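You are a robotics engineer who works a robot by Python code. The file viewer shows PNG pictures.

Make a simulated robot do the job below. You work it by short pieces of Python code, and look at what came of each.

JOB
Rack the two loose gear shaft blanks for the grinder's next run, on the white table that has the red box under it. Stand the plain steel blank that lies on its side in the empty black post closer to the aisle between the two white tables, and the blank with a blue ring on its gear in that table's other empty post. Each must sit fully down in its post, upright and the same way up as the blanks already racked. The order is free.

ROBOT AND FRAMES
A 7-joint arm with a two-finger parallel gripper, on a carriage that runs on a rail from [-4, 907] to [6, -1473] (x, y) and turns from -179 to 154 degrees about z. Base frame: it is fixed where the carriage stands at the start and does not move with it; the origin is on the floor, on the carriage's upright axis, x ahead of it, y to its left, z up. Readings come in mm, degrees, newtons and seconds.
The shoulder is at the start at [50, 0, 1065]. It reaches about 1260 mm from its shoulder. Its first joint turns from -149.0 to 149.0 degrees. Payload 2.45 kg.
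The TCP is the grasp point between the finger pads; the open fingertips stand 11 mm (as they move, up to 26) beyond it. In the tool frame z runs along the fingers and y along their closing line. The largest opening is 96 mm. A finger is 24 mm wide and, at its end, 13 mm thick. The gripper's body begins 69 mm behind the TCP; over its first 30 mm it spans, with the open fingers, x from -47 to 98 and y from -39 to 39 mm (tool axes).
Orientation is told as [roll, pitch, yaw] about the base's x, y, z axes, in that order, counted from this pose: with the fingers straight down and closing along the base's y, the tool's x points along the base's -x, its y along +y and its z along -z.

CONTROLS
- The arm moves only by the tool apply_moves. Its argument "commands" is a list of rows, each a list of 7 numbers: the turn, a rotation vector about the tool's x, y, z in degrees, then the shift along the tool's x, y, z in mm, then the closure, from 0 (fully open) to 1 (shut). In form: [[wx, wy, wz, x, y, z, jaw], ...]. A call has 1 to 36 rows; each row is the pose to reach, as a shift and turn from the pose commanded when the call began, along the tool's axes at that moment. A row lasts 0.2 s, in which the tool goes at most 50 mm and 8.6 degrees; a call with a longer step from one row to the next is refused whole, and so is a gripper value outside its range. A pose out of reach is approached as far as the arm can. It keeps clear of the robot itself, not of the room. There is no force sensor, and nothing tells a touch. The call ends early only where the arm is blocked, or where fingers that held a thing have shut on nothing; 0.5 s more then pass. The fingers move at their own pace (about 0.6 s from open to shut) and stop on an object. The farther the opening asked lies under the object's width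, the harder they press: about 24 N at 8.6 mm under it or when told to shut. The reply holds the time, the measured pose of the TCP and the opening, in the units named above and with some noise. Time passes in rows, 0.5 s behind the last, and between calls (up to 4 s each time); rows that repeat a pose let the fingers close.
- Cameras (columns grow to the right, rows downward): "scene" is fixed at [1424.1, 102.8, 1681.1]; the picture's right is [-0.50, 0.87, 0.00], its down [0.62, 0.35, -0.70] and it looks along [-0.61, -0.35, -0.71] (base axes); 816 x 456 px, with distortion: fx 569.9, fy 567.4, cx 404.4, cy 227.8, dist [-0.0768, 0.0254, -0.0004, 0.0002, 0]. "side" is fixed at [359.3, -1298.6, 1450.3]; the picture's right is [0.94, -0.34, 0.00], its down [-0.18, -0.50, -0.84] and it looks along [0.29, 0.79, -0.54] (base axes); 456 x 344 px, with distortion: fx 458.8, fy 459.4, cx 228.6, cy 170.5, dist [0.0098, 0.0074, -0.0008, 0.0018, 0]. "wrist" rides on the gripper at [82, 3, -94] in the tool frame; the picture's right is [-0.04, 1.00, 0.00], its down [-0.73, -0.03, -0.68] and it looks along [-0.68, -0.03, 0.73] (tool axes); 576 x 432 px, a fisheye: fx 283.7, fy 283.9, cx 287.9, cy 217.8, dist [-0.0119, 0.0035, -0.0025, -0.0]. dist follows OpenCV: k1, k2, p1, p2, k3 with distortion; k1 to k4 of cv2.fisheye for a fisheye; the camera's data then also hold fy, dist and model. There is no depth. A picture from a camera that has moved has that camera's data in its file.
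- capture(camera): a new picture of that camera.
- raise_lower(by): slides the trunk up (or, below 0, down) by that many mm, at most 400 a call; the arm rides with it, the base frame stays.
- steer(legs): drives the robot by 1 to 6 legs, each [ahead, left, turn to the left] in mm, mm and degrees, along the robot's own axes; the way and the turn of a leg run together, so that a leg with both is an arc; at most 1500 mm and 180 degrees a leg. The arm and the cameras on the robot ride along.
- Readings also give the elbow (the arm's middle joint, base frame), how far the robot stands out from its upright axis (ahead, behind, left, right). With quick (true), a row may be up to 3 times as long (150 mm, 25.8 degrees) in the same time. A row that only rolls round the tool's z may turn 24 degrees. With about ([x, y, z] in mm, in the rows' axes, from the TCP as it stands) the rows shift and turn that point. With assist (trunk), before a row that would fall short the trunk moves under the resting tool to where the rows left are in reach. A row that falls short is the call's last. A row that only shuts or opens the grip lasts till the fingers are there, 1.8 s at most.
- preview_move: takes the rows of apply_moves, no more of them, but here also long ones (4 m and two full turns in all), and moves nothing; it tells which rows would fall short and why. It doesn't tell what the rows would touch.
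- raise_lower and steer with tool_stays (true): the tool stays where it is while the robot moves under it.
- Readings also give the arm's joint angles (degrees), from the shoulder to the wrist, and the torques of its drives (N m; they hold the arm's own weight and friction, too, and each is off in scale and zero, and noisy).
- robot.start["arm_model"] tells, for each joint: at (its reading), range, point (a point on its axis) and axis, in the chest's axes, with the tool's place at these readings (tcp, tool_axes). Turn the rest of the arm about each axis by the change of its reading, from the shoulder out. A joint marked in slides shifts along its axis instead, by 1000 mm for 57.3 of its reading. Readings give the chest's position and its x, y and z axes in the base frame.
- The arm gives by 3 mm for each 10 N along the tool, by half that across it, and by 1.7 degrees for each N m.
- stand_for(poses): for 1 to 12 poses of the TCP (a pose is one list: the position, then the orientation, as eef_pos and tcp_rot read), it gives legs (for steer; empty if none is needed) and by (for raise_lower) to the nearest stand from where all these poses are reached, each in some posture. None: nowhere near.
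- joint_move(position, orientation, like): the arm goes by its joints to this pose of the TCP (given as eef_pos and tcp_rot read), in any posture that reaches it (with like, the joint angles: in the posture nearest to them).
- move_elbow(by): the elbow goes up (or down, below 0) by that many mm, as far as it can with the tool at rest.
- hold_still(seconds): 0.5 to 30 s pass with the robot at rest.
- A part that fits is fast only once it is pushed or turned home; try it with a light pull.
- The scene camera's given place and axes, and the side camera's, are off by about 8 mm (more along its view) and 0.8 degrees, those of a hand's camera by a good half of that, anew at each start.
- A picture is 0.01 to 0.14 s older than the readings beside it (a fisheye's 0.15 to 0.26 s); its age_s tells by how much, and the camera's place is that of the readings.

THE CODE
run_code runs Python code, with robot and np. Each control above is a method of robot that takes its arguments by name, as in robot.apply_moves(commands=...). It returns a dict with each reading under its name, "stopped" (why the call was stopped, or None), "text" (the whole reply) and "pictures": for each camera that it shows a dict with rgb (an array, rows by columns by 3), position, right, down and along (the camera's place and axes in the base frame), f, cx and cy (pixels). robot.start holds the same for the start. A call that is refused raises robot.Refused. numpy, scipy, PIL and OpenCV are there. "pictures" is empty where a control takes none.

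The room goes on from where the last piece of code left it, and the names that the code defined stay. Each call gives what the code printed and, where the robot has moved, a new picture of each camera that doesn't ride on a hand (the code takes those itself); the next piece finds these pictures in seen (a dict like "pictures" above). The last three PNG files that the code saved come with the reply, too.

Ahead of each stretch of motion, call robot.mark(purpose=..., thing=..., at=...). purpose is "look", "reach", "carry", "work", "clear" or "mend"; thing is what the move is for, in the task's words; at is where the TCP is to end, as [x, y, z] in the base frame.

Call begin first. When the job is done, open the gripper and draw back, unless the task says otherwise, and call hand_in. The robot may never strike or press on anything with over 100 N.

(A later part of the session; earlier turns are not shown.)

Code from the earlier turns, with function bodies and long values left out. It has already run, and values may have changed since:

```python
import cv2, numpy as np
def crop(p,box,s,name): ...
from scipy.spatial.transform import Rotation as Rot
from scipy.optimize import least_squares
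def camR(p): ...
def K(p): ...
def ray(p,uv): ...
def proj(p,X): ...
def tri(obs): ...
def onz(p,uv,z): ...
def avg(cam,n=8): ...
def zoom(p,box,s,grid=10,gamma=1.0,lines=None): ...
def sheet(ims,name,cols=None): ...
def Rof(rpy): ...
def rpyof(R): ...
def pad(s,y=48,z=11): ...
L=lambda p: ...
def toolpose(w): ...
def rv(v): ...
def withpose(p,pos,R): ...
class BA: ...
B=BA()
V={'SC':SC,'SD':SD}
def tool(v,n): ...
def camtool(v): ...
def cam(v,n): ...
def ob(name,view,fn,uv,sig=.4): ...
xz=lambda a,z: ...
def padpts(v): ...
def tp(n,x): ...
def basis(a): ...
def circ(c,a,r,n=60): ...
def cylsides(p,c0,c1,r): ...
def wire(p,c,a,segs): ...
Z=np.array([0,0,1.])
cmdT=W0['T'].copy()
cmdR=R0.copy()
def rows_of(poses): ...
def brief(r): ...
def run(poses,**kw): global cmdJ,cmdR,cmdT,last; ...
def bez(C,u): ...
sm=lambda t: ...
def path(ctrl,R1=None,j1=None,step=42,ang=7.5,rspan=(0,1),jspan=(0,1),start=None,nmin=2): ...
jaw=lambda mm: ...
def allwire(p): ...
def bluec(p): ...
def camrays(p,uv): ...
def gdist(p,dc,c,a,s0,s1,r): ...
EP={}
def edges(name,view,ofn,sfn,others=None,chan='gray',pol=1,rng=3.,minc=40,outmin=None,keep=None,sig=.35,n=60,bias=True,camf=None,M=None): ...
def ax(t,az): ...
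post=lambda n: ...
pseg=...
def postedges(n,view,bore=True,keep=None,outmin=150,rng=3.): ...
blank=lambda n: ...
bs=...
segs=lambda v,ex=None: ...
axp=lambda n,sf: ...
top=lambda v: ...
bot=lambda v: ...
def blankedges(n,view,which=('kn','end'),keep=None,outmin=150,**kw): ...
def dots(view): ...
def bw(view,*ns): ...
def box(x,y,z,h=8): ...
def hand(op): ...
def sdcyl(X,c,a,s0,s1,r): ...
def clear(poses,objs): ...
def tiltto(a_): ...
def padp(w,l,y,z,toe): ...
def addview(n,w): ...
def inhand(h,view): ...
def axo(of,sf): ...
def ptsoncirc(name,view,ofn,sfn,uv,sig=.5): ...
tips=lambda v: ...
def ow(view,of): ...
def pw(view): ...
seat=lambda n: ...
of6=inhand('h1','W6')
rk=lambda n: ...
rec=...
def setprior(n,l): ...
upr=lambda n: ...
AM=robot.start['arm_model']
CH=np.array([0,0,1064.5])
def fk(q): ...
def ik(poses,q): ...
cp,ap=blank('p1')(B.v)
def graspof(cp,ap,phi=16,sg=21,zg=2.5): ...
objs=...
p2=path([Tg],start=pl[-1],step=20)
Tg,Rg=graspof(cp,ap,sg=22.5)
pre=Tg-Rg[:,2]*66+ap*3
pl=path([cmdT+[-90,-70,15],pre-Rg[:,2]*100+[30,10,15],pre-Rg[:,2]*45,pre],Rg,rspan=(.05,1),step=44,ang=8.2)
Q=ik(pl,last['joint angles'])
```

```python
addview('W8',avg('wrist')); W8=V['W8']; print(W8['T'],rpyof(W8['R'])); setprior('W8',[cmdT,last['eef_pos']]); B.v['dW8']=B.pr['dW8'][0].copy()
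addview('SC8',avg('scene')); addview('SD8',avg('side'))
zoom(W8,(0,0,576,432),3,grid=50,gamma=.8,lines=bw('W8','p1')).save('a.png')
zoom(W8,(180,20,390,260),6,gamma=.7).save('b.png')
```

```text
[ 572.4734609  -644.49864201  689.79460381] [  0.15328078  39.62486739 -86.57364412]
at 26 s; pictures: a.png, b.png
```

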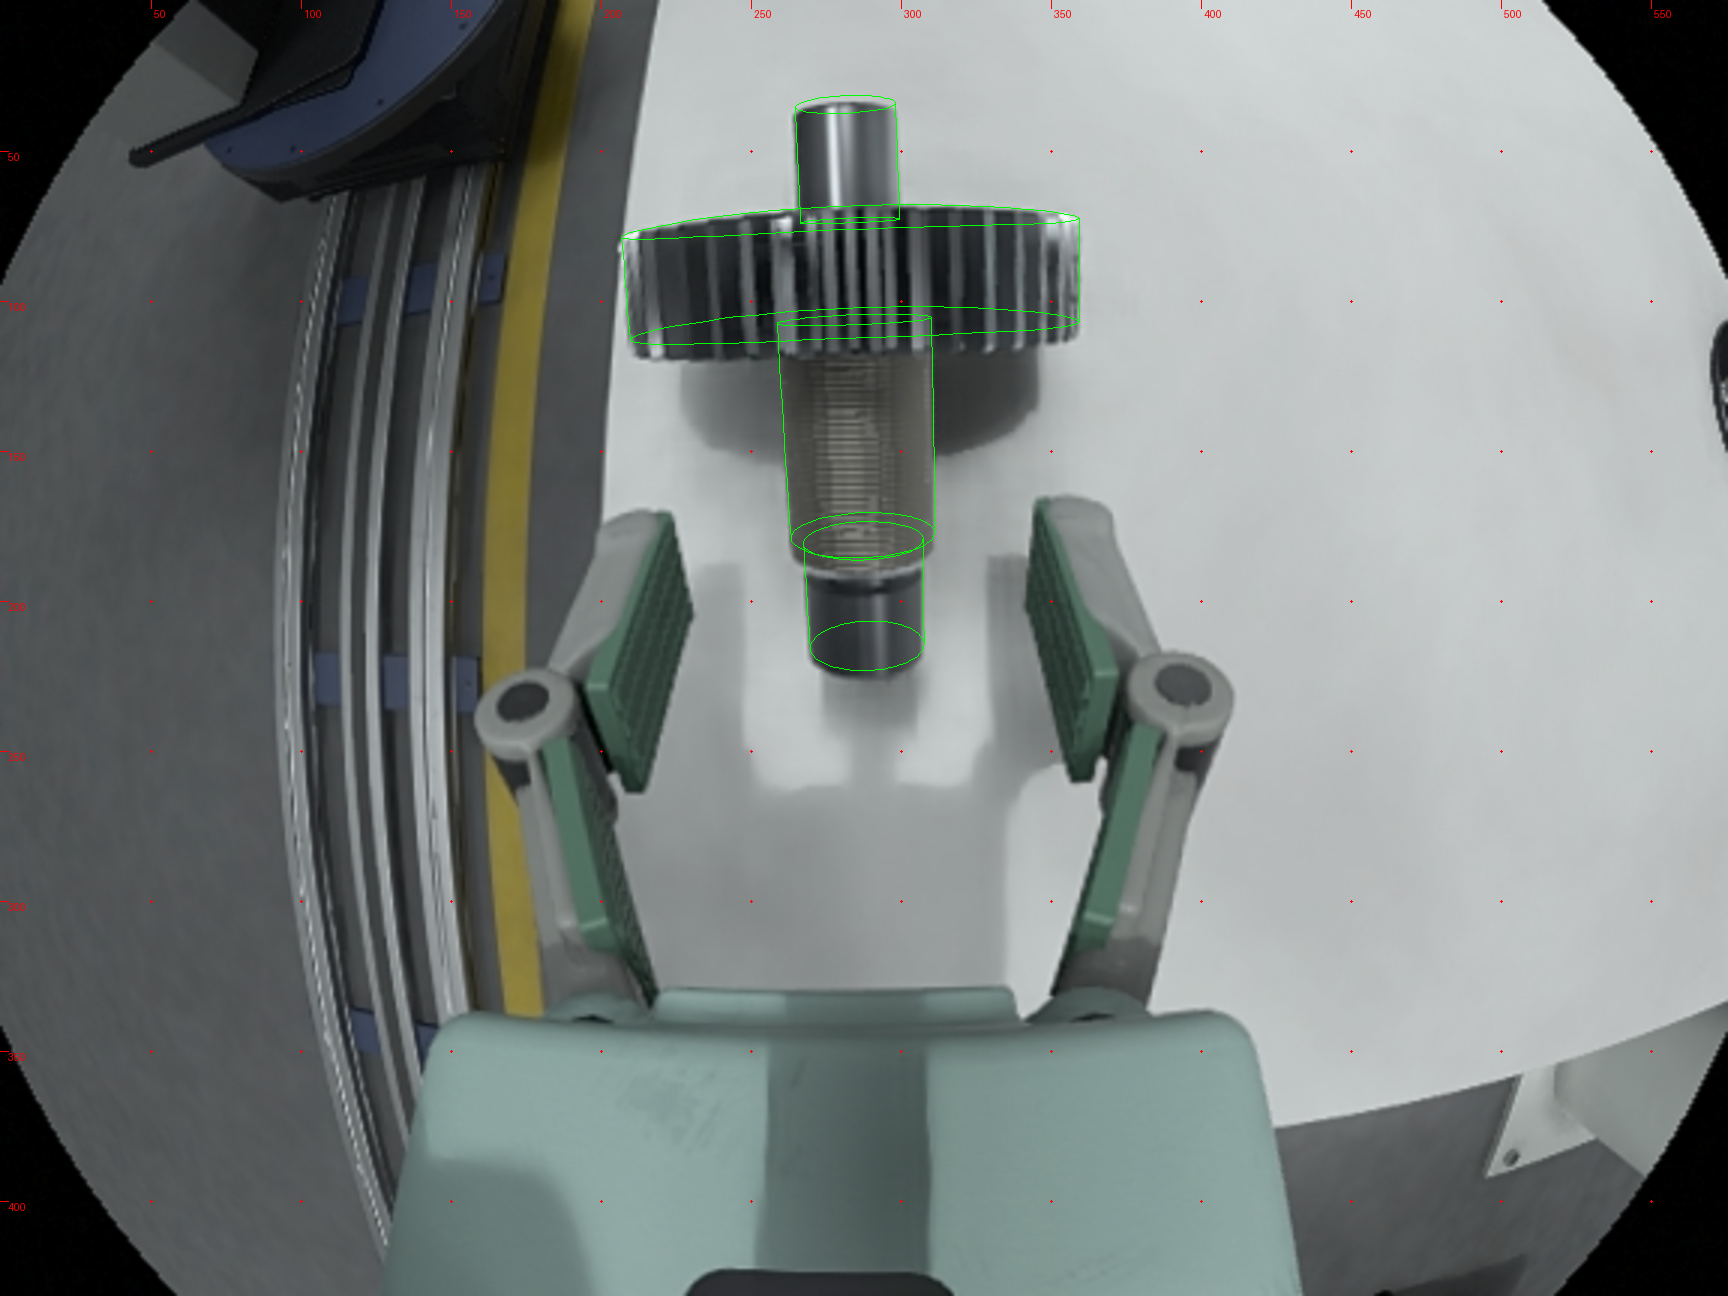

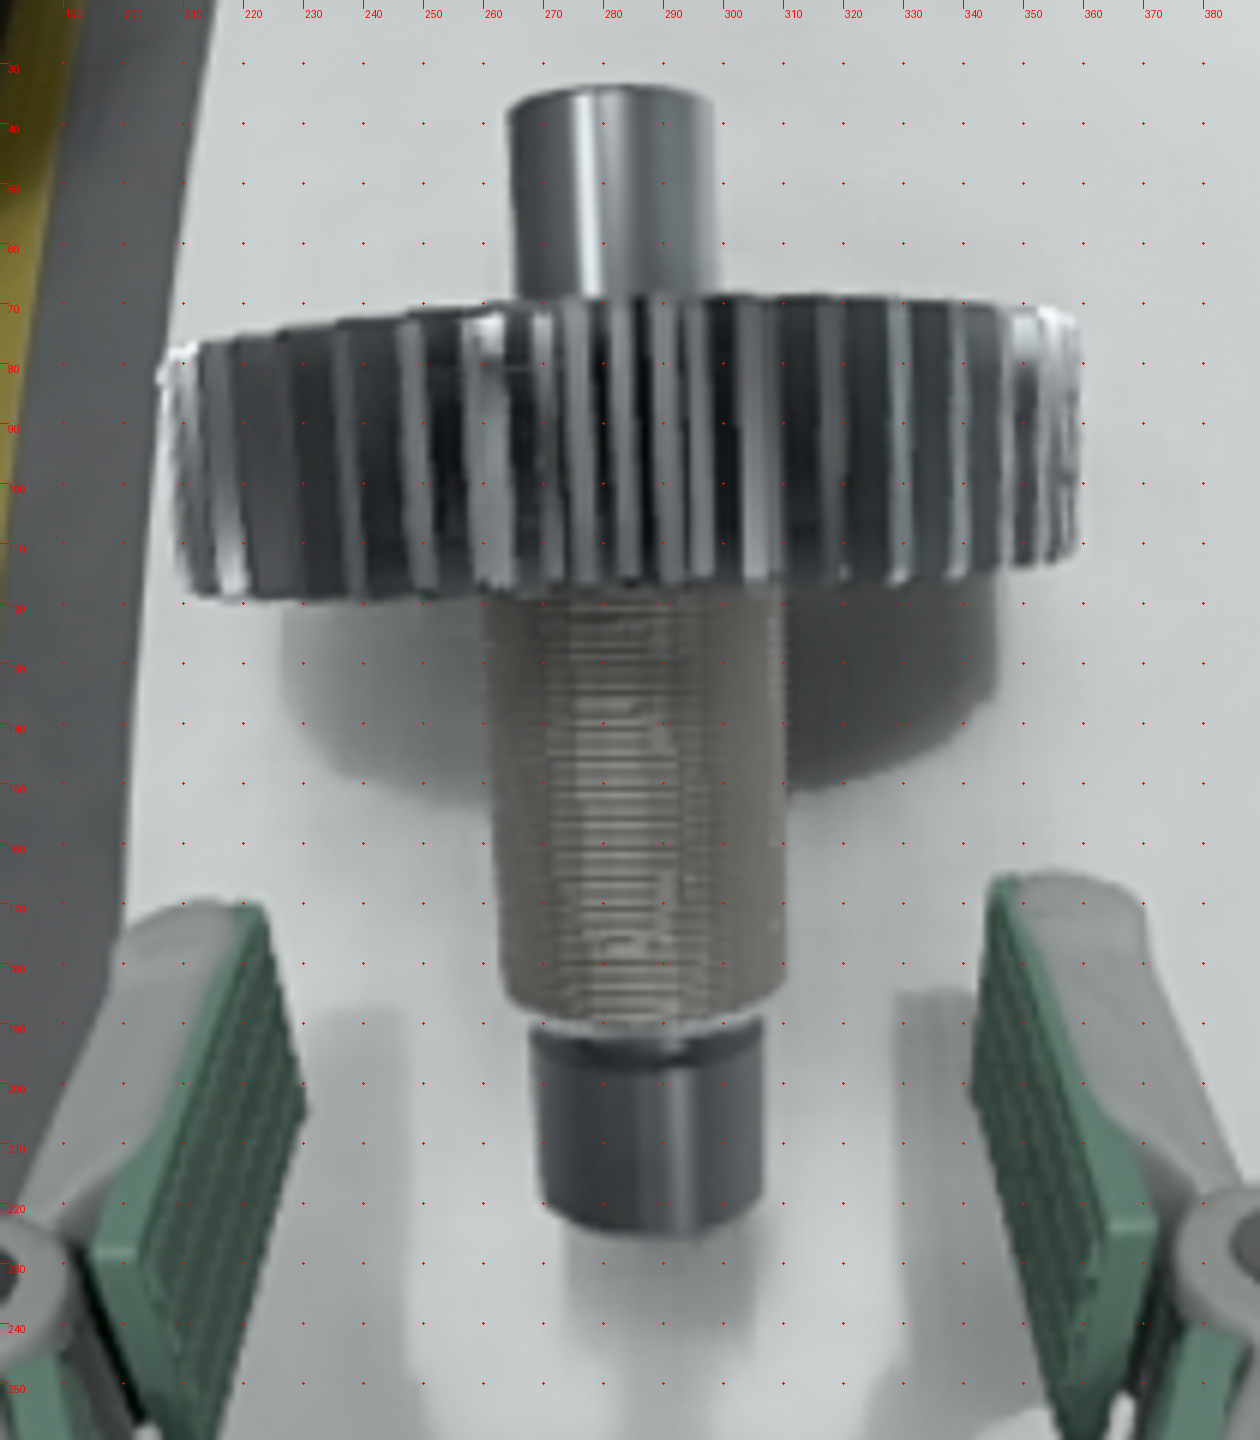

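```python
B.add('gtop',2.,3)
ptsoncirc('gt','W8',blank('p1'),lambda v:(-10,v['gtop'][0],v['tipr'][0]),[(217,119.5),(238,119.7),(250,119),(284,118.2),(306,117.5),(329,116.8),(339,116),(350,114)])
ptsoncirc('gb','W8',blank('p1'),lambda v:(-v['bd'][1],0,v['tipr'][0]),[(218,75.7),(227,73.8),(237,72.3),(249,70.8),(273,69),(296,68.3),(310,68.6),(330,69.2),(343,70)])
ptsoncirc('se','W8',blank('p1'),bs['end'],[(288,225.8),(280,225),(297,224.5)])
B.res['lie']=lambda v:np.array([v['p1'][2]+ax(*v['p1'][3:])[2]*s-r*np.sin(np.radians(v['p1'][3]))-(v['zfl'][0]-v['pd'][3]) for s,r in((v['gtop'][0]-.5,v['tipr'][0]),(v['bd'][5]-.7,v['bd'][4]))])/.7
for it in range(2):
    print(blankedges('p1','W8',('kn','end','stub'),outmin=160,keep=lambda u,v:v<67 or 154<v<180 or 200<v<222))
    print(B.solve())
B.show(['p1','gtop','bd','tipr','dW8','cW','A','ztop','zR','b2','zt']); B.rms('8'); B.rms('lie')
T8,R8=tool(B.v,'W8'); cp,ap=blank('p1')(B.v); print(R8.T@(cp-T8),R8.T@ap)
zoom(W8,(180,20,390,260),5,grid=50,gamma=.7,lines=bw('W8','p1')+dots('W8')).save('b.png')
```

```text
[0, 25, 55]
311.12355649606536
[0, 26, 58]
228.39628482152511
p1 [ 569.47 -576.85  646.42  113.15  -86.87] +- [0.52 0.63 0.81 0.18 0.12]
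gtop [1.95] +- [0.42]
bd [47.67 22.43 16.56 50.65 13.81 79.15 10.69 25.72 38.7   0.96] +- [0.13 0.44 0.11 0.5  0.05 0.35 0.1  0.21 0.08 0.32]
tipr [47.65] +- [0.14]
dW8 [ 0.71  1.3  -0.26  0.04 -0.01  0.  ] +- [0.53 0.58 0.53 0.1  0.1  0.09]
cW [ 2.55 -1.   -7.89  0.11 -0.16 -0.01] +- [0.17 0.37 0.76 0.06 0.07 0.05]
A [ 958.6  -533.41] +- [0.65 0.51]
ztop [715.22] +- [0.73]
zR [817.94] +- [0.82]
b2 [ 918.25 -328.24  740.22   -0.01   -0.05] +- [0.62 0.39 0.82 0.09 0.14]
zt [602.46] +- [1.]
{'gt@W8': 0.69, 'gb@W8': 0.32, 'se@W8': 0.55, 'p1end@W8': 0.3, 'p1stub@W8': 0.39}
{'lie': 1.14}
[23.63912699  0.04986729 75.60304427] [-0.9587663  -0.00406887 -0.28416654]
at 26 s; pictures: b.png
```

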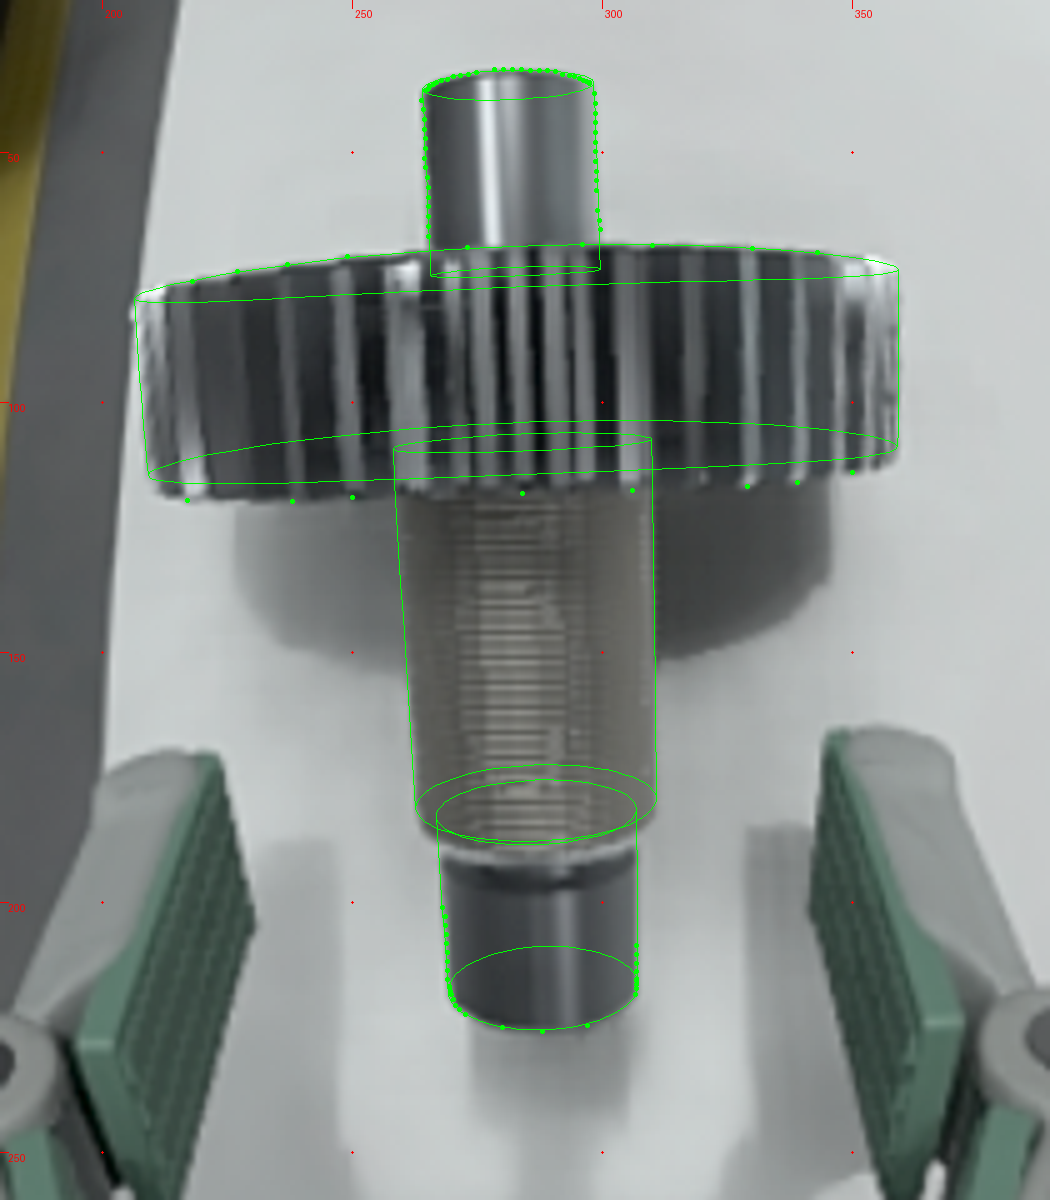

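```python
loc=R8.T@(cp+ap*22.3-T8)-[0,0,2.5]; g=cmdT+cmdR@loc
pl=path([cmdT+cmdR@np.array([0,0,40.]),g],j1=jaw(46),step=20,jspan=(.3,1))+[(g,cmdR,1.)]
robot.mark(purpose='reach',thing='plain steel blank',at=list(map(float,g)))
run(pl)
hc=R8.T@(cp-T8)-loc; ha=R8.T@ap
def turnplan(n,cend):
    c0=cmdT+cmdR@hc; a0=cmdR@ha; k=np.cross(a0,Z); k/=np.linalg.norm(k); t0=np.degrees(np.arccos(a0[2])); az0=np.degrees(np.arctan2(a0[1],a0[0]))
    out=[]
    for t in np.linspace(0,1,n+1)[1:]:
        u=sm(t); R=rv([0,0,-az0*sm((t-.12)/.8)])@rv(k*t0*u)@cmdR
        c=bez([c0,c0+[0,0,32],c0+[45,12,12],cend+[-60,-12,-55],cend],.55*u+.45*(1-(1-t)**2))
        out.append((c-R@hc,R,1.))
    return out
tp_=turnplan(30,np.array([730,-540,746.]))
Q=ik(tp_,last['joint angles']); prev=(cmdT,cmdR)
for (T,R,j),q in zip(tp_,Q):
    c=T+R@hc; a_=R@ha; low=min(c[2]+a_[2]*s-r*np.sqrt(max(0,1-a_[2]**2)) for s0,s1,r in segs(B.v) for s in(s0,s1))
    print(c.round(0),'tilt',round(np.degrees(np.arccos(min(1,a_[2])))),'low',round(low-602.3),'step',round(np.linalg.norm(T-prev[0])),round(np.degrees(Rot.from_matrix(R@prev[1].T).magnitude()),1),q.round(0)); prev=(T,R)
del objs['p1']; clear(tp_,objs)
print(robot.preview_move(commands=rows_of(tp_))['text'])
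w=robot.capture(camera='wrist')['pictures']['wrist']; zoom(w,(0,0,576,432),2,grid=50,gamma=.8,lines=wire(camtool(B.v),hc,ha,segs(B.v))).save('a.png')
```

```text
None {'time_s': 28.6, 'eef_pos': [571.2, -599.5, 640.6], 'tcp_rot': [0.0, 39.7, -86.7], 'opening': 31.9, 'joint angles': [54.3, 74.2, 14.7, 13.0, 21.0, -108.0, 32.7], 'joint torques': [-3.67, 34.27, -9.53, -6.74, 1.13, -0.41, -0.37], 'chest position': [0.1, -1.2, 1064.9]}
cmd [ 570.6 -599.1  639.6] [  0.   39.4 -86.8]
[ 570. -577.  650.] tilt 113 low 4 step 4 0.4 [  54.   74.   15.   13.   21. -108.   33.]
[ 571. -577.  653.] tilt 111 low 7 step 4 1.1 [  54.   75.   15.   13.   20. -107.   33.]
[ 572. -576.  656.] tilt 110 low 9 step 4 1.7 [  54.   75.   14.   12.   19. -106.   33.]
[ 574. -576.  659.] tilt 107 low 11 step 4 2.3 [  53.   76.   14.   12.   18. -104.   33.]
[ 577. -575.  661.] tilt 105 low 13 step 5 3.0 [  53.   76.   14.   12.   17. -102.   33.]
[ 581. -574.  663.] tilt 101 low 14 step 6 3.7 [  52.   77.   14.   12.   15. -100.   32.]
[ 586. -573.  665.] tilt 97 low 16 step 7 4.5 [ 51.  77.  14.  12.  12. -98.  30.]
[ 591. -571.  667.] tilt 93 low 17 step 7 5.2 [ 50.  78.  13.  11.   9. -95.  28.]
[ 597. -570.  669.] tilt 89 low 18 step 8 5.8 [ 49.  78.  13.  11.   7. -91.  26.]
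[ 603. -568.  671.] tilt 84 low 18 step 9 6.3 [ 48.  78.  13.  11.   4. -88.  24.]
[ 611. -567.  673.] tilt 78 low 19 step 10 6.8 [ 46.  79.  12.  10.   2. -83.  21.]
[ 618. -565.  675.] tilt 73 low 21 step 11 7.2 [ 45.  79.  12.  10.  -0. -78.  17.]
[ 626. -563.  678.] tilt 68 low 23 step 11 7.5 [ 44.  79.  11.   9.  -2. -73.  13.]
[ 635. -561.  681.] tilt 62 low 26 step 11 7.7 [ 44.  79.  11.   9.  -2. -67.   9.]
[ 643. -559.  685.] tilt 56 low 30 step 11 7.8 [ 43.  78.  10.   8.  -1. -61.   4.]
[ 652. -557.  689.] tilt 51 low 36 step 11 7.8 [ 43.  78.  10.   8.   1. -55.  -2.]
[ 660. -555.  694.] tilt 45 low 42 step 11 7.8 [ 43.  78.   9.   7.   4. -50.  -9.]
[ 669. -553.  699.] tilt 40 low 49 step 11 7.6 [ 43.  77.   9.   7.  10. -44. -18.]
[ 677. -551.  704.] tilt 34 low 56 step 10 7.4 [ 44.  76.   9.   7.  18. -40. -29.]
[ 685. -549.  709.] tilt 29 low 60 step 10 7.1 [ 45.  76.   9.   7.  28. -37. -41.]
[ 693. -548.  715.] tilt 24 low 65 step 9 6.7 [ 46.  75.   9.   7.  39. -36. -53.]
[ 700. -546.  720.] tilt 20 low 70 step 8 6.2 [ 46.  75.   9.   7.  49. -37. -65.]
[ 706. -545.  725.] tilt 16 low 75 step 8 5.6 [ 47.  74.   9.   7.  58. -39. -75.]
[ 712. -544.  730.] tilt 12 low 79 step 7 4.9 [ 48.  74.   9.   7.  66. -41. -83.]
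[ 717. -543.  735.] tilt 8 low 84 step 6 4.2 [ 48.  73.   9.   7.  71. -43. -89.]
[ 722. -542.  739.] tilt 5 low 88 step 5 3.4 [ 49.  73.   9.   7.  76. -45. -93.]
[ 725. -541.  742.] tilt 3 low 91 step 4 2.5 [ 49.  72.   9.   7.  79. -46. -96.]
[ 728. -540.  744.] tilt 1 low 94 step 3 1.7 [ 49.  72.   9.   7.  82. -46. -98.]
[ 729. -540.  745.] tilt 0 low 96 step 2 1.1 [ 49.  72.   9.   7.  84. -46. -99.]
[ 730. -540.  746.] tilt 0 low 96 step 1 0.4 [  49.   72.    9.    7.   84.  -46. -100.]
{('fing', 'table'): 14.2, ('link', 'table'): 39.6, ('body', 'table'): 65.9}
every row is in reach
at 29 s; pictures: scene, side, a.png
```

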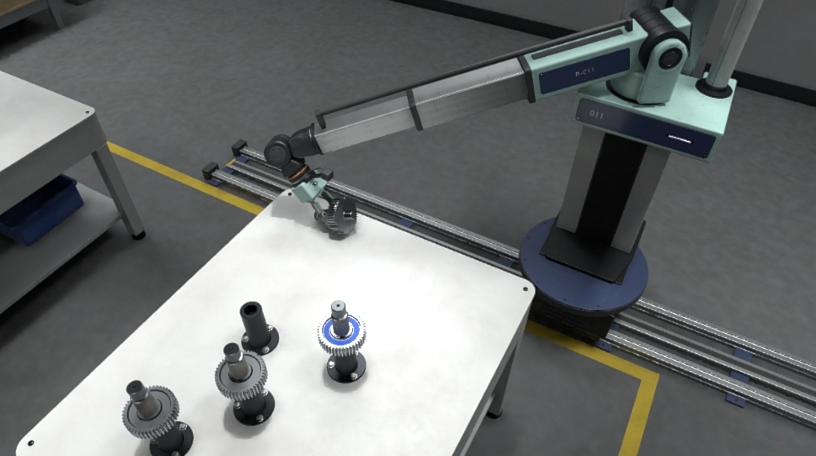

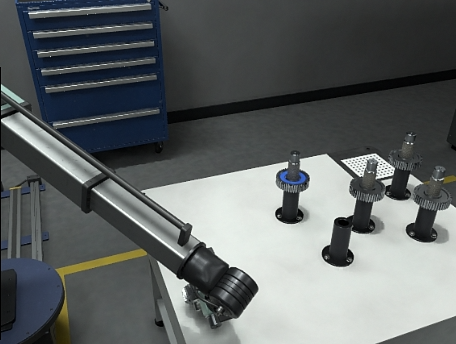

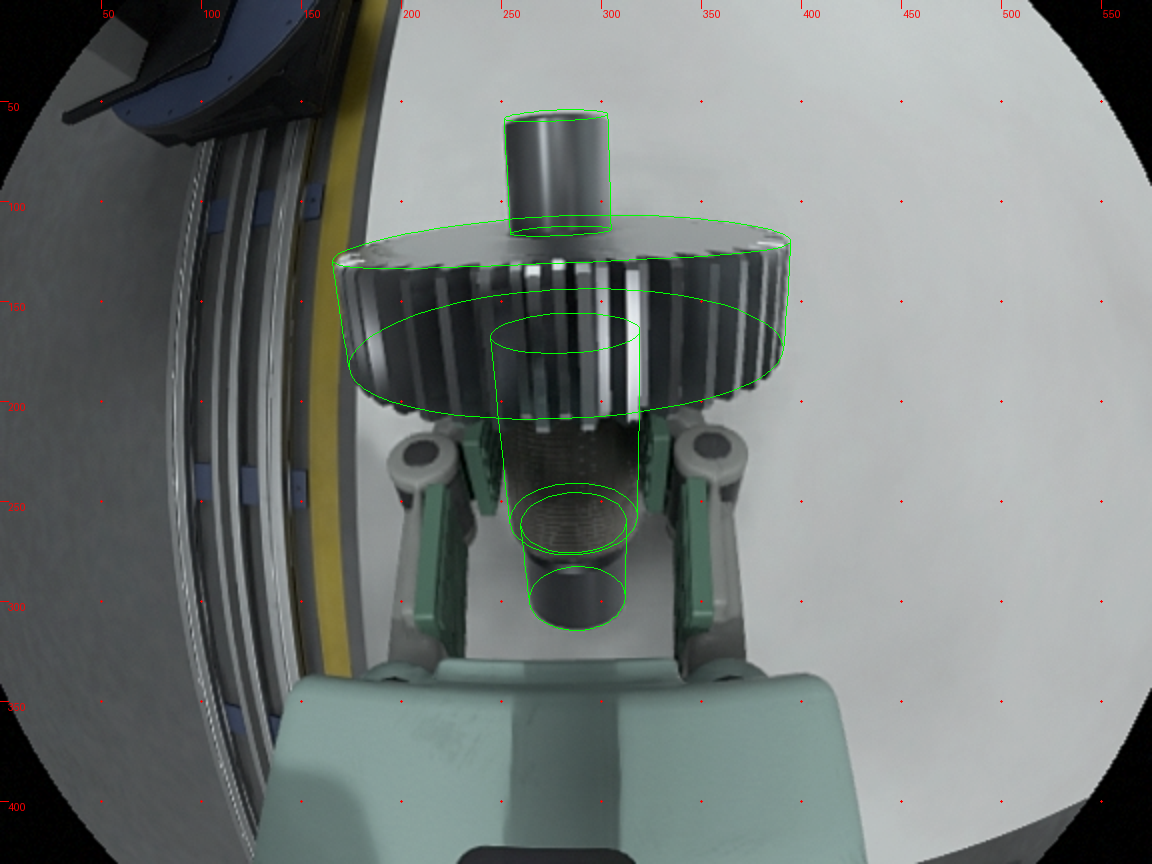

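```python
addview('W9',avg('wrist')); W9=V['W9']; setprior('W9',[cmdT,last['eef_pos']])
robot.mark(purpose='carry',thing='plain steel blank',at=[float(B.v['A'][0])-2.4,float(B.v['A'][1]),763.])
run(tp_)
```

```text
None {'time_s': 35.8, 'eef_pos': [728.7, -539.7, 769.6], 'tcp_rot': [-0.2, -73.4, 0.0], 'opening': 31.9, 'joint angles': [48.9, 72.0, 9.2, 7.5, 84.0, -46.4, -99.4], 'joint torques': [-1.58, 43.09, -16.88, -14.15, 3.51, -0.62, -0.31], 'chest position': [0.6, -0.4, 1065.1]}
cmd [ 727.6 -540.   769. ] [ -0.8 -73.5   0.7]
at 36 s; pictures: scene, side
```

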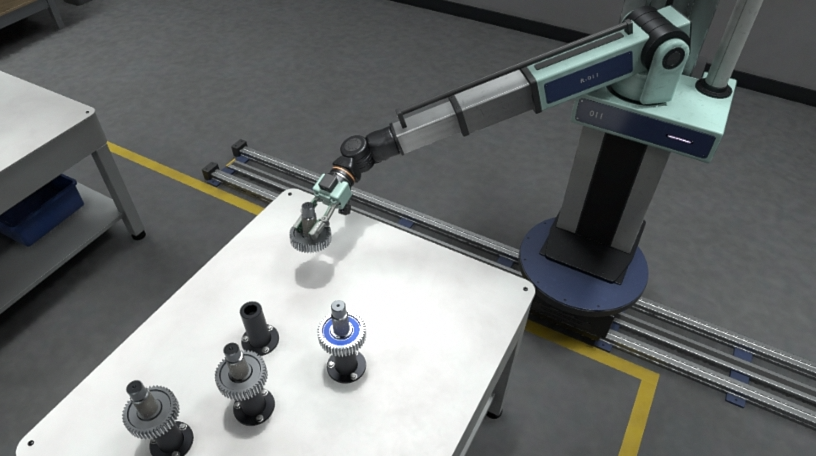

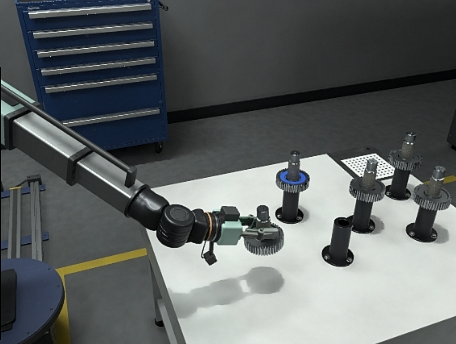

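```python
addview('W10',avg('wrist')); W10=V['W10']; print(W10['T'],rpyof(W10['R'])); setprior('W10',[cmdT,last['eef_pos']]); B.v['dW10']=B.pr['dW10'][0].copy()
addview('SC10',avg('scene')); addview('SD10',avg('side'))
zoom(W10,(0,0,576,432),3,grid=50,gamma=.8,lines=wire(camtool(B.v),hc,ha,segs(B.v))+pw('W10')+ow('W10',upr('b2'))+ow('W10',rk('R1'))).save('a.png')
zoom(W10,(250,0,520,180),7,gamma=.6).save('b.png')
```

```text
[ 728.04351934 -539.59280716  769.53638331] [ -0.20896761 -73.38225384   0.12590367]
at 36 s; pictures: a.png, b.png
```

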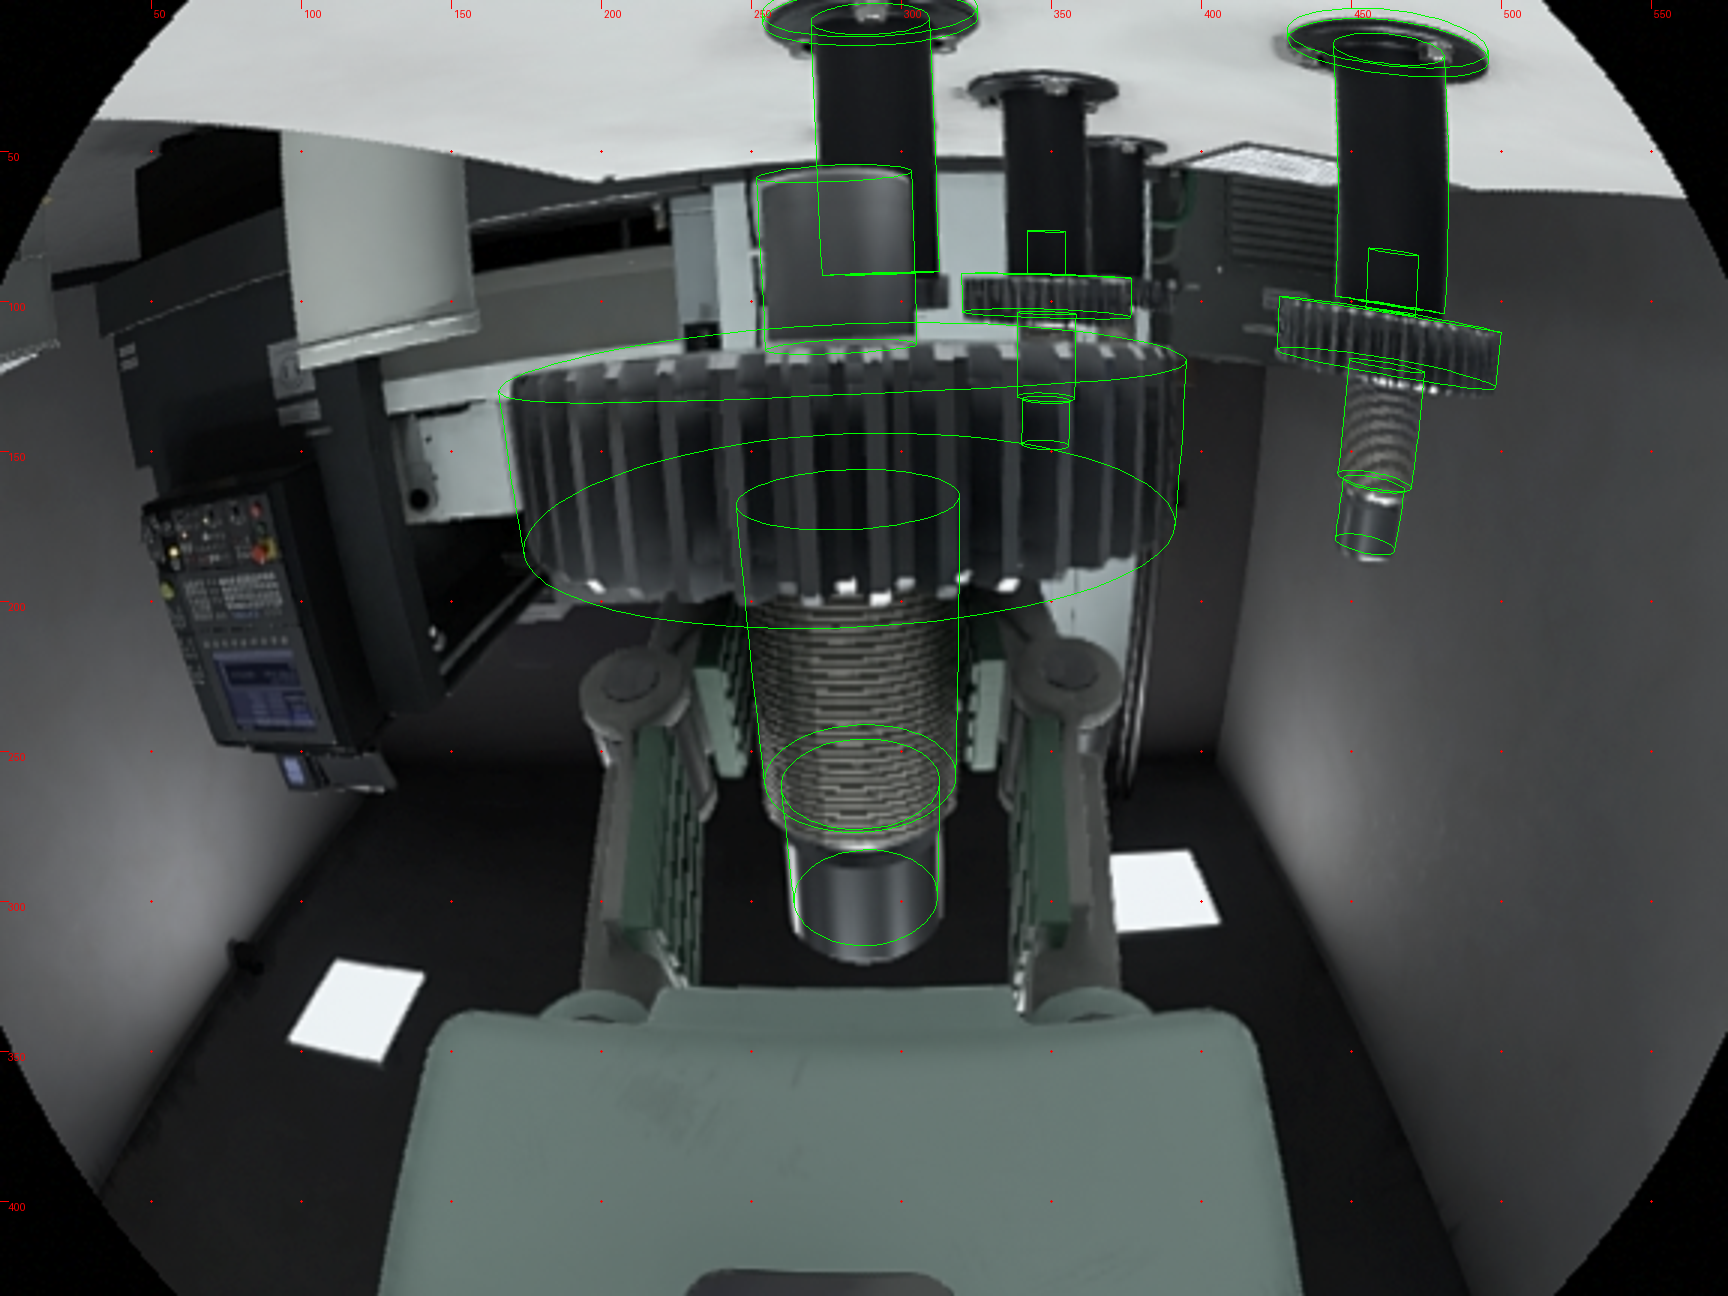

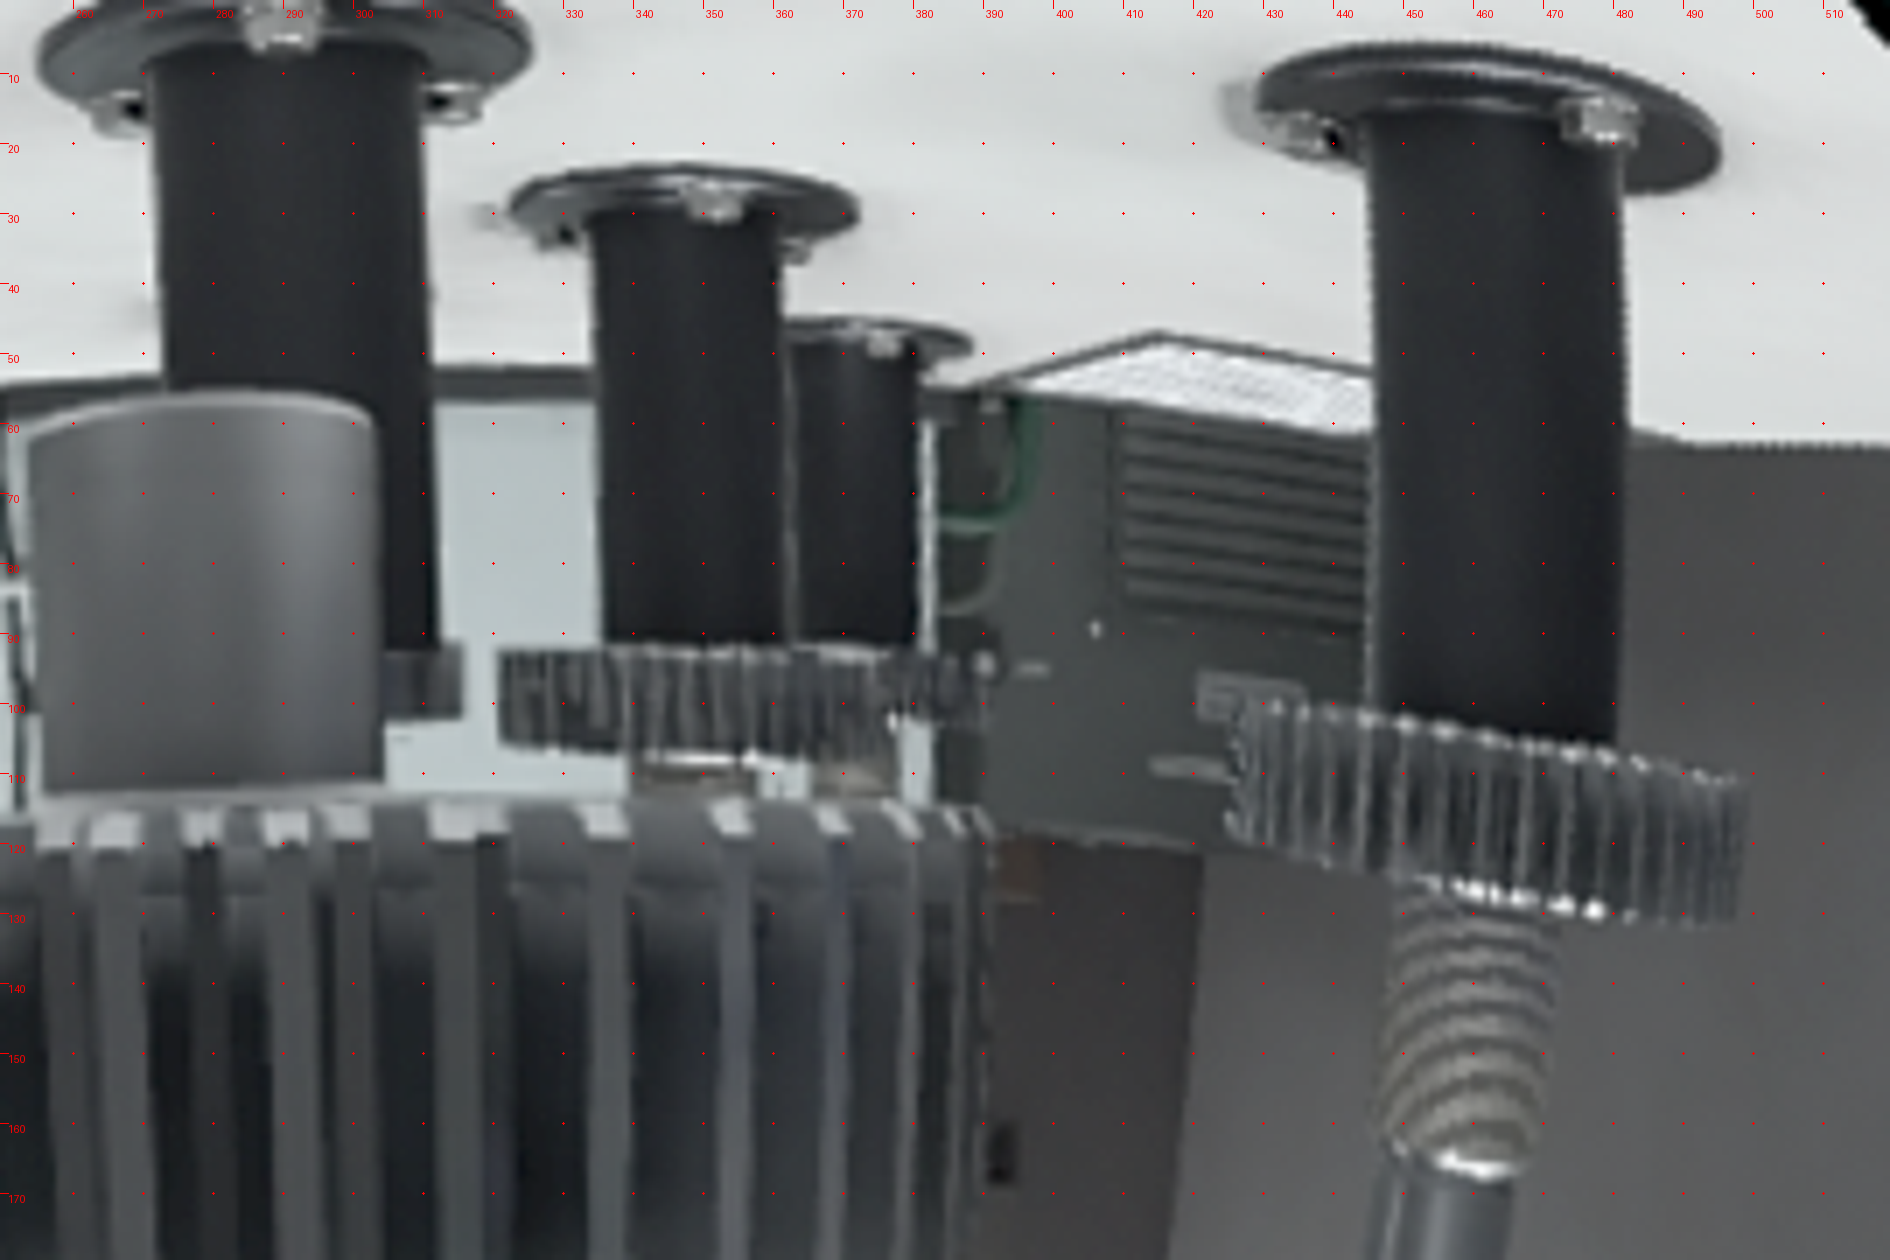

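```python
B.add('h2',np.r_[hc+[0,0,3],23.5,0])
def inh2(view,h='h2'):
    def f(v):
        T,R=tool(v,view); ph,ro=np.radians(v[h][3:]); return T+R@v[h][:3],R@np.array([-np.cos(ph)*np.cos(ro),np.sin(ro),-np.sin(ph)*np.cos(ro)])
    return f
o10=inh2('W10'); B.v['dW9']=B.pr['dW9'][0].copy()
ptsoncirc('stub','W10',o10,bs['stub'],[(253.6,66),(254.5,85),(255.6,108),(303,64),(303.7,85),(304.3,108),(280,55.3),(265,57),(295,56)])
ptsoncirc('gt','W10',o10,lambda v:(-10,v['gtop'][0]-.3,v['tipr'][0]),[(270,200.8),(292.8,200.8),(314.5,198.5),(335.2,196.2),(198.2,196.2)],1.)
ptsoncirc('gb','W10',o10,lambda v:(-v['bd'][1],0,v['tipr'][0]-1),[(310,112.5),(330,112.7),(380,114.3)],.8)
ptsoncirc('se','W10',o10,bs['end'],[(287.8,321.2)],.7)
B.solve(free=['h2'],only=[k for k in B.res if k.endswith('W10')]); B.show(['h2'])
gear2=lambda v:(-v['bd'][1],v['gtop'][0]-1,v['bd'][0])
ow2=lambda view,of:wire(cam(B.v,view),*of(B.v),[gear2(B.v)]+segs(B.v,'gear'))
zoom(W10,(160,40,410,335),5,grid=20,gamma=.55,lines=ow2('W10',o10)).save('a.png')
sheet([zoom(V['SD10'],(230,195,300,270),10,gamma=.7,lines=ow2('SD10',o10)),zoom(V['SC10'],(280,190,350,265),10,gamma=.7,lines=ow2('SC10',o10))],'b.png')
```

```text
h2 [20.91  0.4   8.09 22.95  0.21] +- [0.12 0.12 0.44 0.15 0.09]
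at 36 s; pictures: a.png, b.png
```

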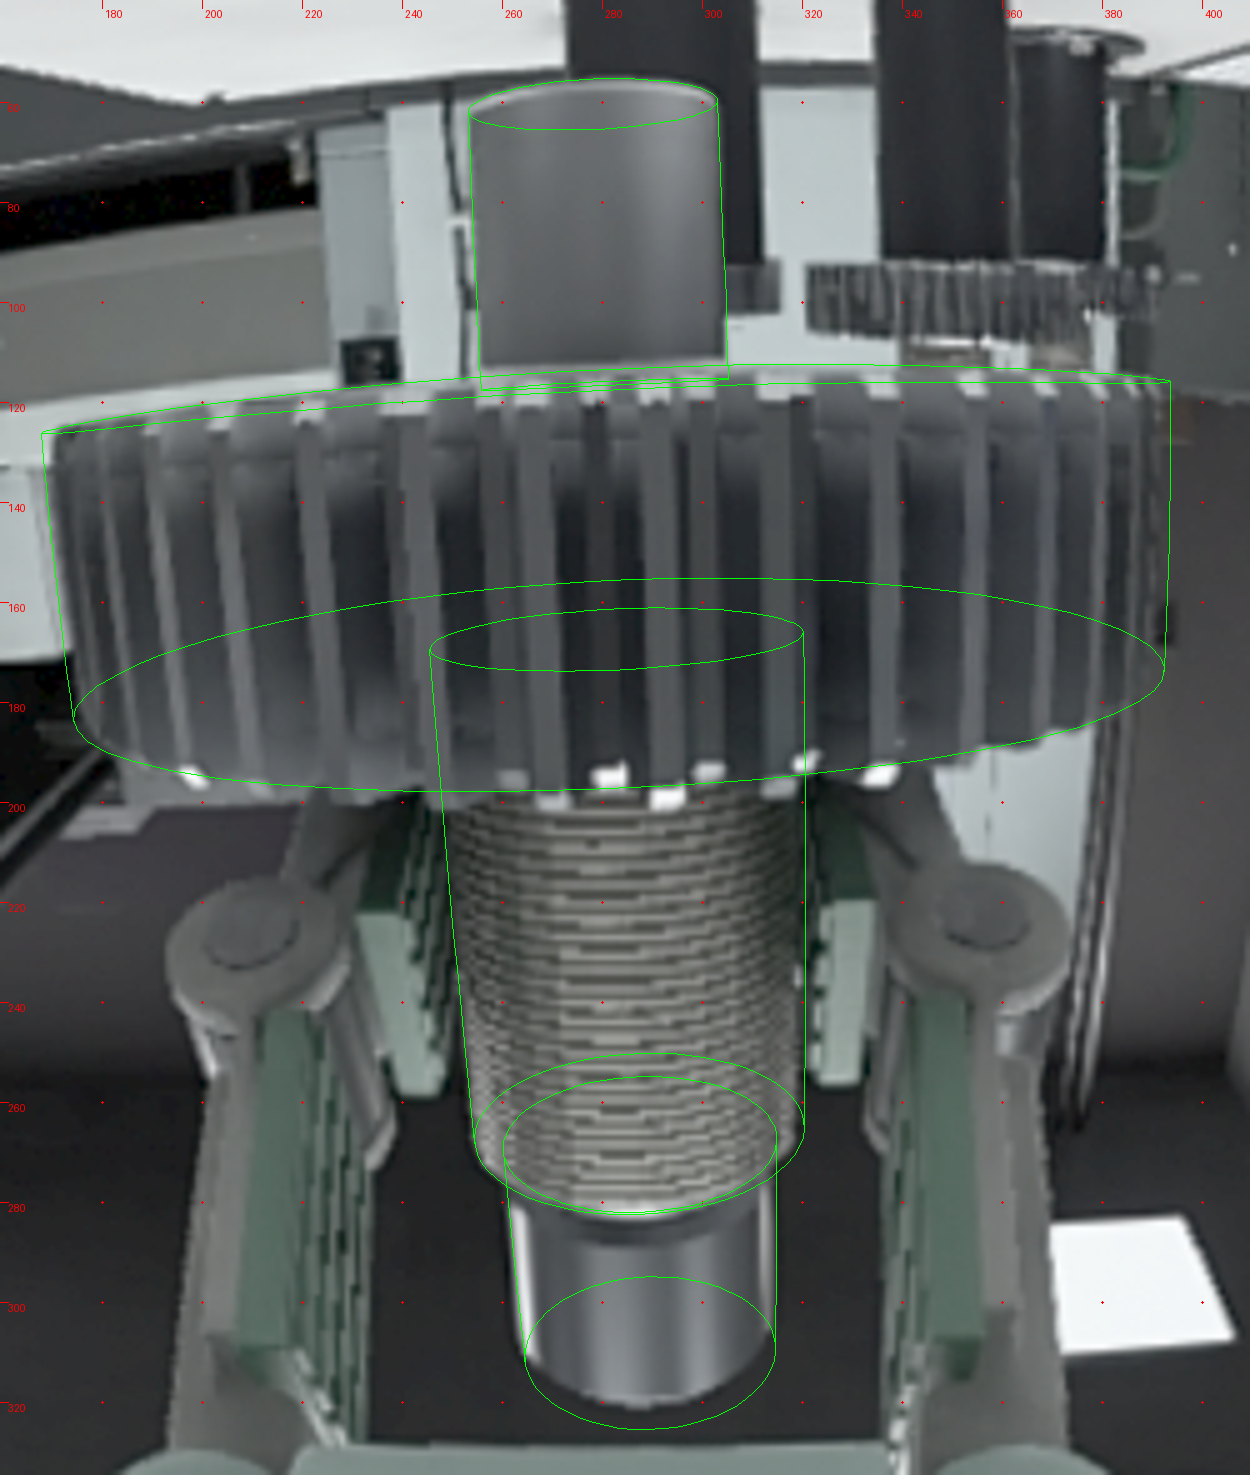

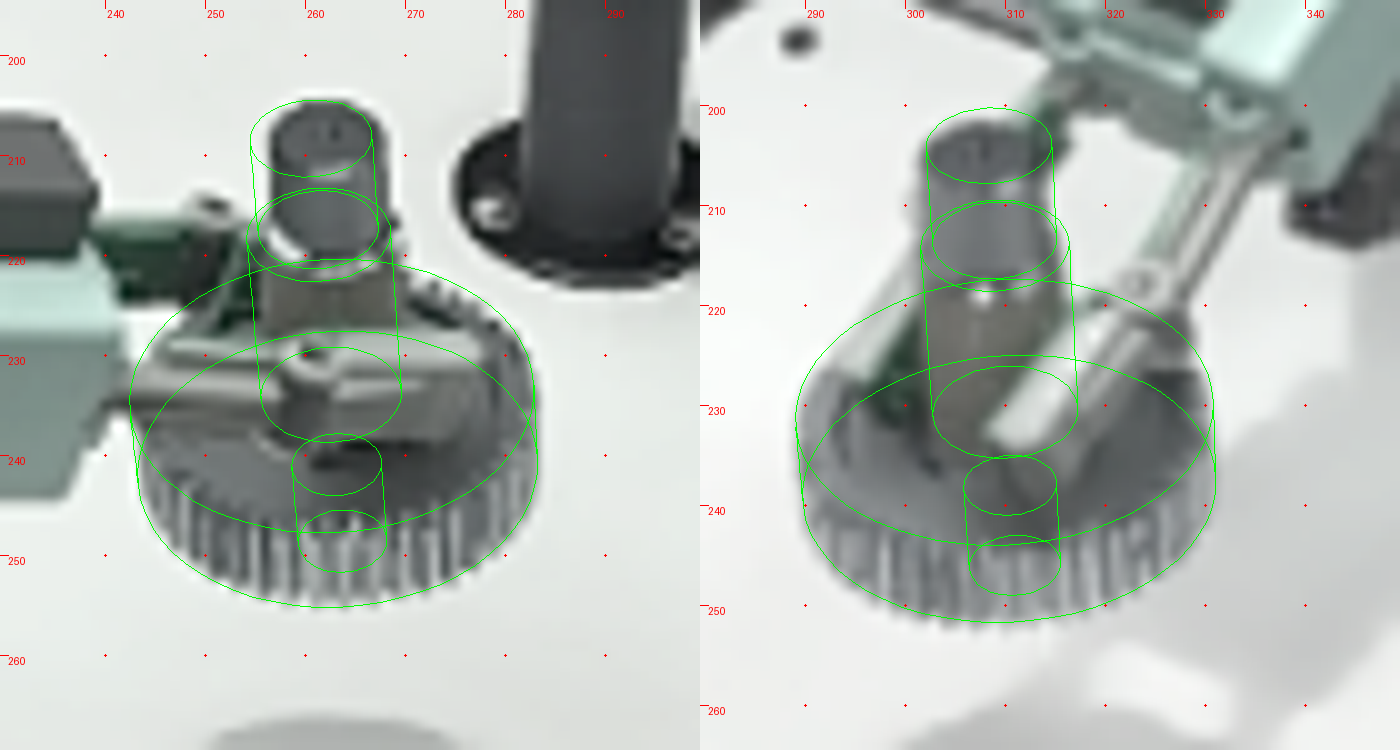

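```python
def nearrim(name,view,ofn,sr,uv,sig=.6):
    uv=np.array(uv,float); t=np.linspace(-1.15,1.15,41); EP[name+'@'+view]=uv
    def f(v):
        p=cam(v,view); c,a_=ofn(v); s,r=sr(v); d=p['position']-c; d=d-a_*(d@a_); d/=np.linalg.norm(d); e=np.cross(a_,d)
        q=proj(p,c+a_*s+r*(np.outer(np.cos(t),d)+np.outer(np.sin(t),e))); q=q[np.argsort(q[:,0])]
        return (np.interp(uv[:,0],q[:,0],q[:,1])-uv[:,1])/sig
    B.res[name+'@'+view]=f
for k in('gb@W10','gt@W10','se@W10'): del B.res[k]
B.add('ch',1,.4)
nearrim('gb','W10',o10,lambda v:(-v['bd'][1]+v['ch'][0],v['tipr'][0]),[(266,120.5),(290,120),(315,119.3),(336,118.8),(354,118.5),(240,122.3),(222,124),(204,125.6)])
nearrim('gt','W10',o10,lambda v:(v['gtop'][0]-.4,v['tipr'][0]),[(270,201.2),(292.8,200.8),(315,198.8),(335.2,196.2),(198.2,196.8),(247,201),(229,200.2),(351,192.8)],.8)
nearrim('se','W10',o10,lambda v:(v['bd'][5]-1.4,v['bd'][4]),[(287.8,321.2),(275,318.7),(301,318)],.8)
ob('top','SD10',axo(o10,top),(262.4,207.9),.4); ob('top','SC10',axo(o10,top),(307.7,204.6),.5)
B.solve(free=['h2'],only=[k for k in B.res if k.endswith('10')]); B.show(['h2'])
for it in range(2):
    print(edges('gear','SD10',o10,gear2,outmin=180,minc=40,keep=lambda u,v:v>239 or (u>274),sig=.5,rng=2),edges('gear','SC10',o10,gear2,outmin=180,minc=40,keep=lambda u,v:v>229,sig=.5,rng=2),
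      edges('end','SD10',o10,bs['end'],outmin=180,minc=40,keep=lambda u,v:v<215,rng=2),edges('end','SC10',o10,bs['end'],outmin=180,minc=40,keep=lambda u,v:v<210 and u<309,rng=2),
      postedges('A','W10',False,keep=lambda u,v:v<50 or (u>308 and v<88)),postedges('Bp','W10',False,keep=lambda u,v:v<50),postedges('R1','W10',False,keep=lambda u,v:v<42 or (u<340 and v<88)))
    print(B.solve())
B.show(['h2','dW10','A','ztop','zR','b2','bd','gtop','ch','cW','pd']); B.rms('10'); print(o10(B.v))
zoom(W10,(160,0,510,335),5,grid=20,gamma=.55,lines=ow2('W10',o10)+pw('W10')).save('a.png')
sheet([zoom(V['SD10'],(230,195,300,270),10,gamma=.7,lines=ow2('SD10',o10)),zoom(V['SC10'],(280,190,350,265),10,gamma=.7,lines=ow2('SC10',o10))],'b.png')
```

```text
h2 [20.61  0.22  9.73 21.45  0.02] +- [0.1  0.14 0.19 0.11 0.18]
42 72 38 29 (21, 26, 0) (11, 50, 0) (15, 80, 0)
255.25265106545933
43 74 37 28 (20, 52, 0) (11, 61, 0) (14, 69, 0)
276.0223424994107
h2 [21.01  0.2   9.08 21.33  0.04] +- [0.55 0.15 0.53 0.18 0.16]
dW10 [ 0.05 -0.15 -0.78 -0.07  0.27 -0.01] +- [0.47 0.41 0.6  0.07 0.09 0.06]
A [ 958.17 -533.05] +- [0.56 0.43]
ztop [716.13] +- [0.51]
zR [818.82] +- [0.66]
b2 [ 917.67 -328.04  741.08   -0.01   -0.05] +- [0.52 0.36 0.66 0.09 0.14]
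bd [47.59 22.44 16.54 50.6  13.79 79.09 10.64 25.78 38.68  0.95] +- [0.13 0.42 0.1  0.5  0.05 0.35 0.07 0.19 0.08 0.32]
gtop [1.93] +- [0.39]
ch [0.82] +- [0.16]
cW [ 2.47 -0.84 -8.76  0.14 -0.13 -0.05] +- [0.16 0.34 0.55 0.06 0.06 0.05]
pd [23.3  13.77 42.17  4.79] +- [0.09 0.11 0.1  0.23]
{'stub@W10': 0.37, 'gb@W10': 0.37, 'gt@W10': 0.4, 'se@W10': 0.42, 'top@SD10': 0.28, 'top@SC10': 0.67, 'gear@SD10': 0.2, 'gear@SC10': 0.29, 'end@SD10': 0.15, 'end@SC10': 0.33, 'Abody@W10': 0.37, 'Afl@W10': 0.62, 'Bpbody@W10': 0.5, 'Bpfl@W10': 0.47, 'R1body@W10': 0.46, 'R1fl@W10': 0.71}
(array([ 730.67638626, -539.59312783,  746.01314979]), array([-0.0775789 ,  0.00314226,  0.99698126]))
at 36 s; pictures: a.png, b.png
```

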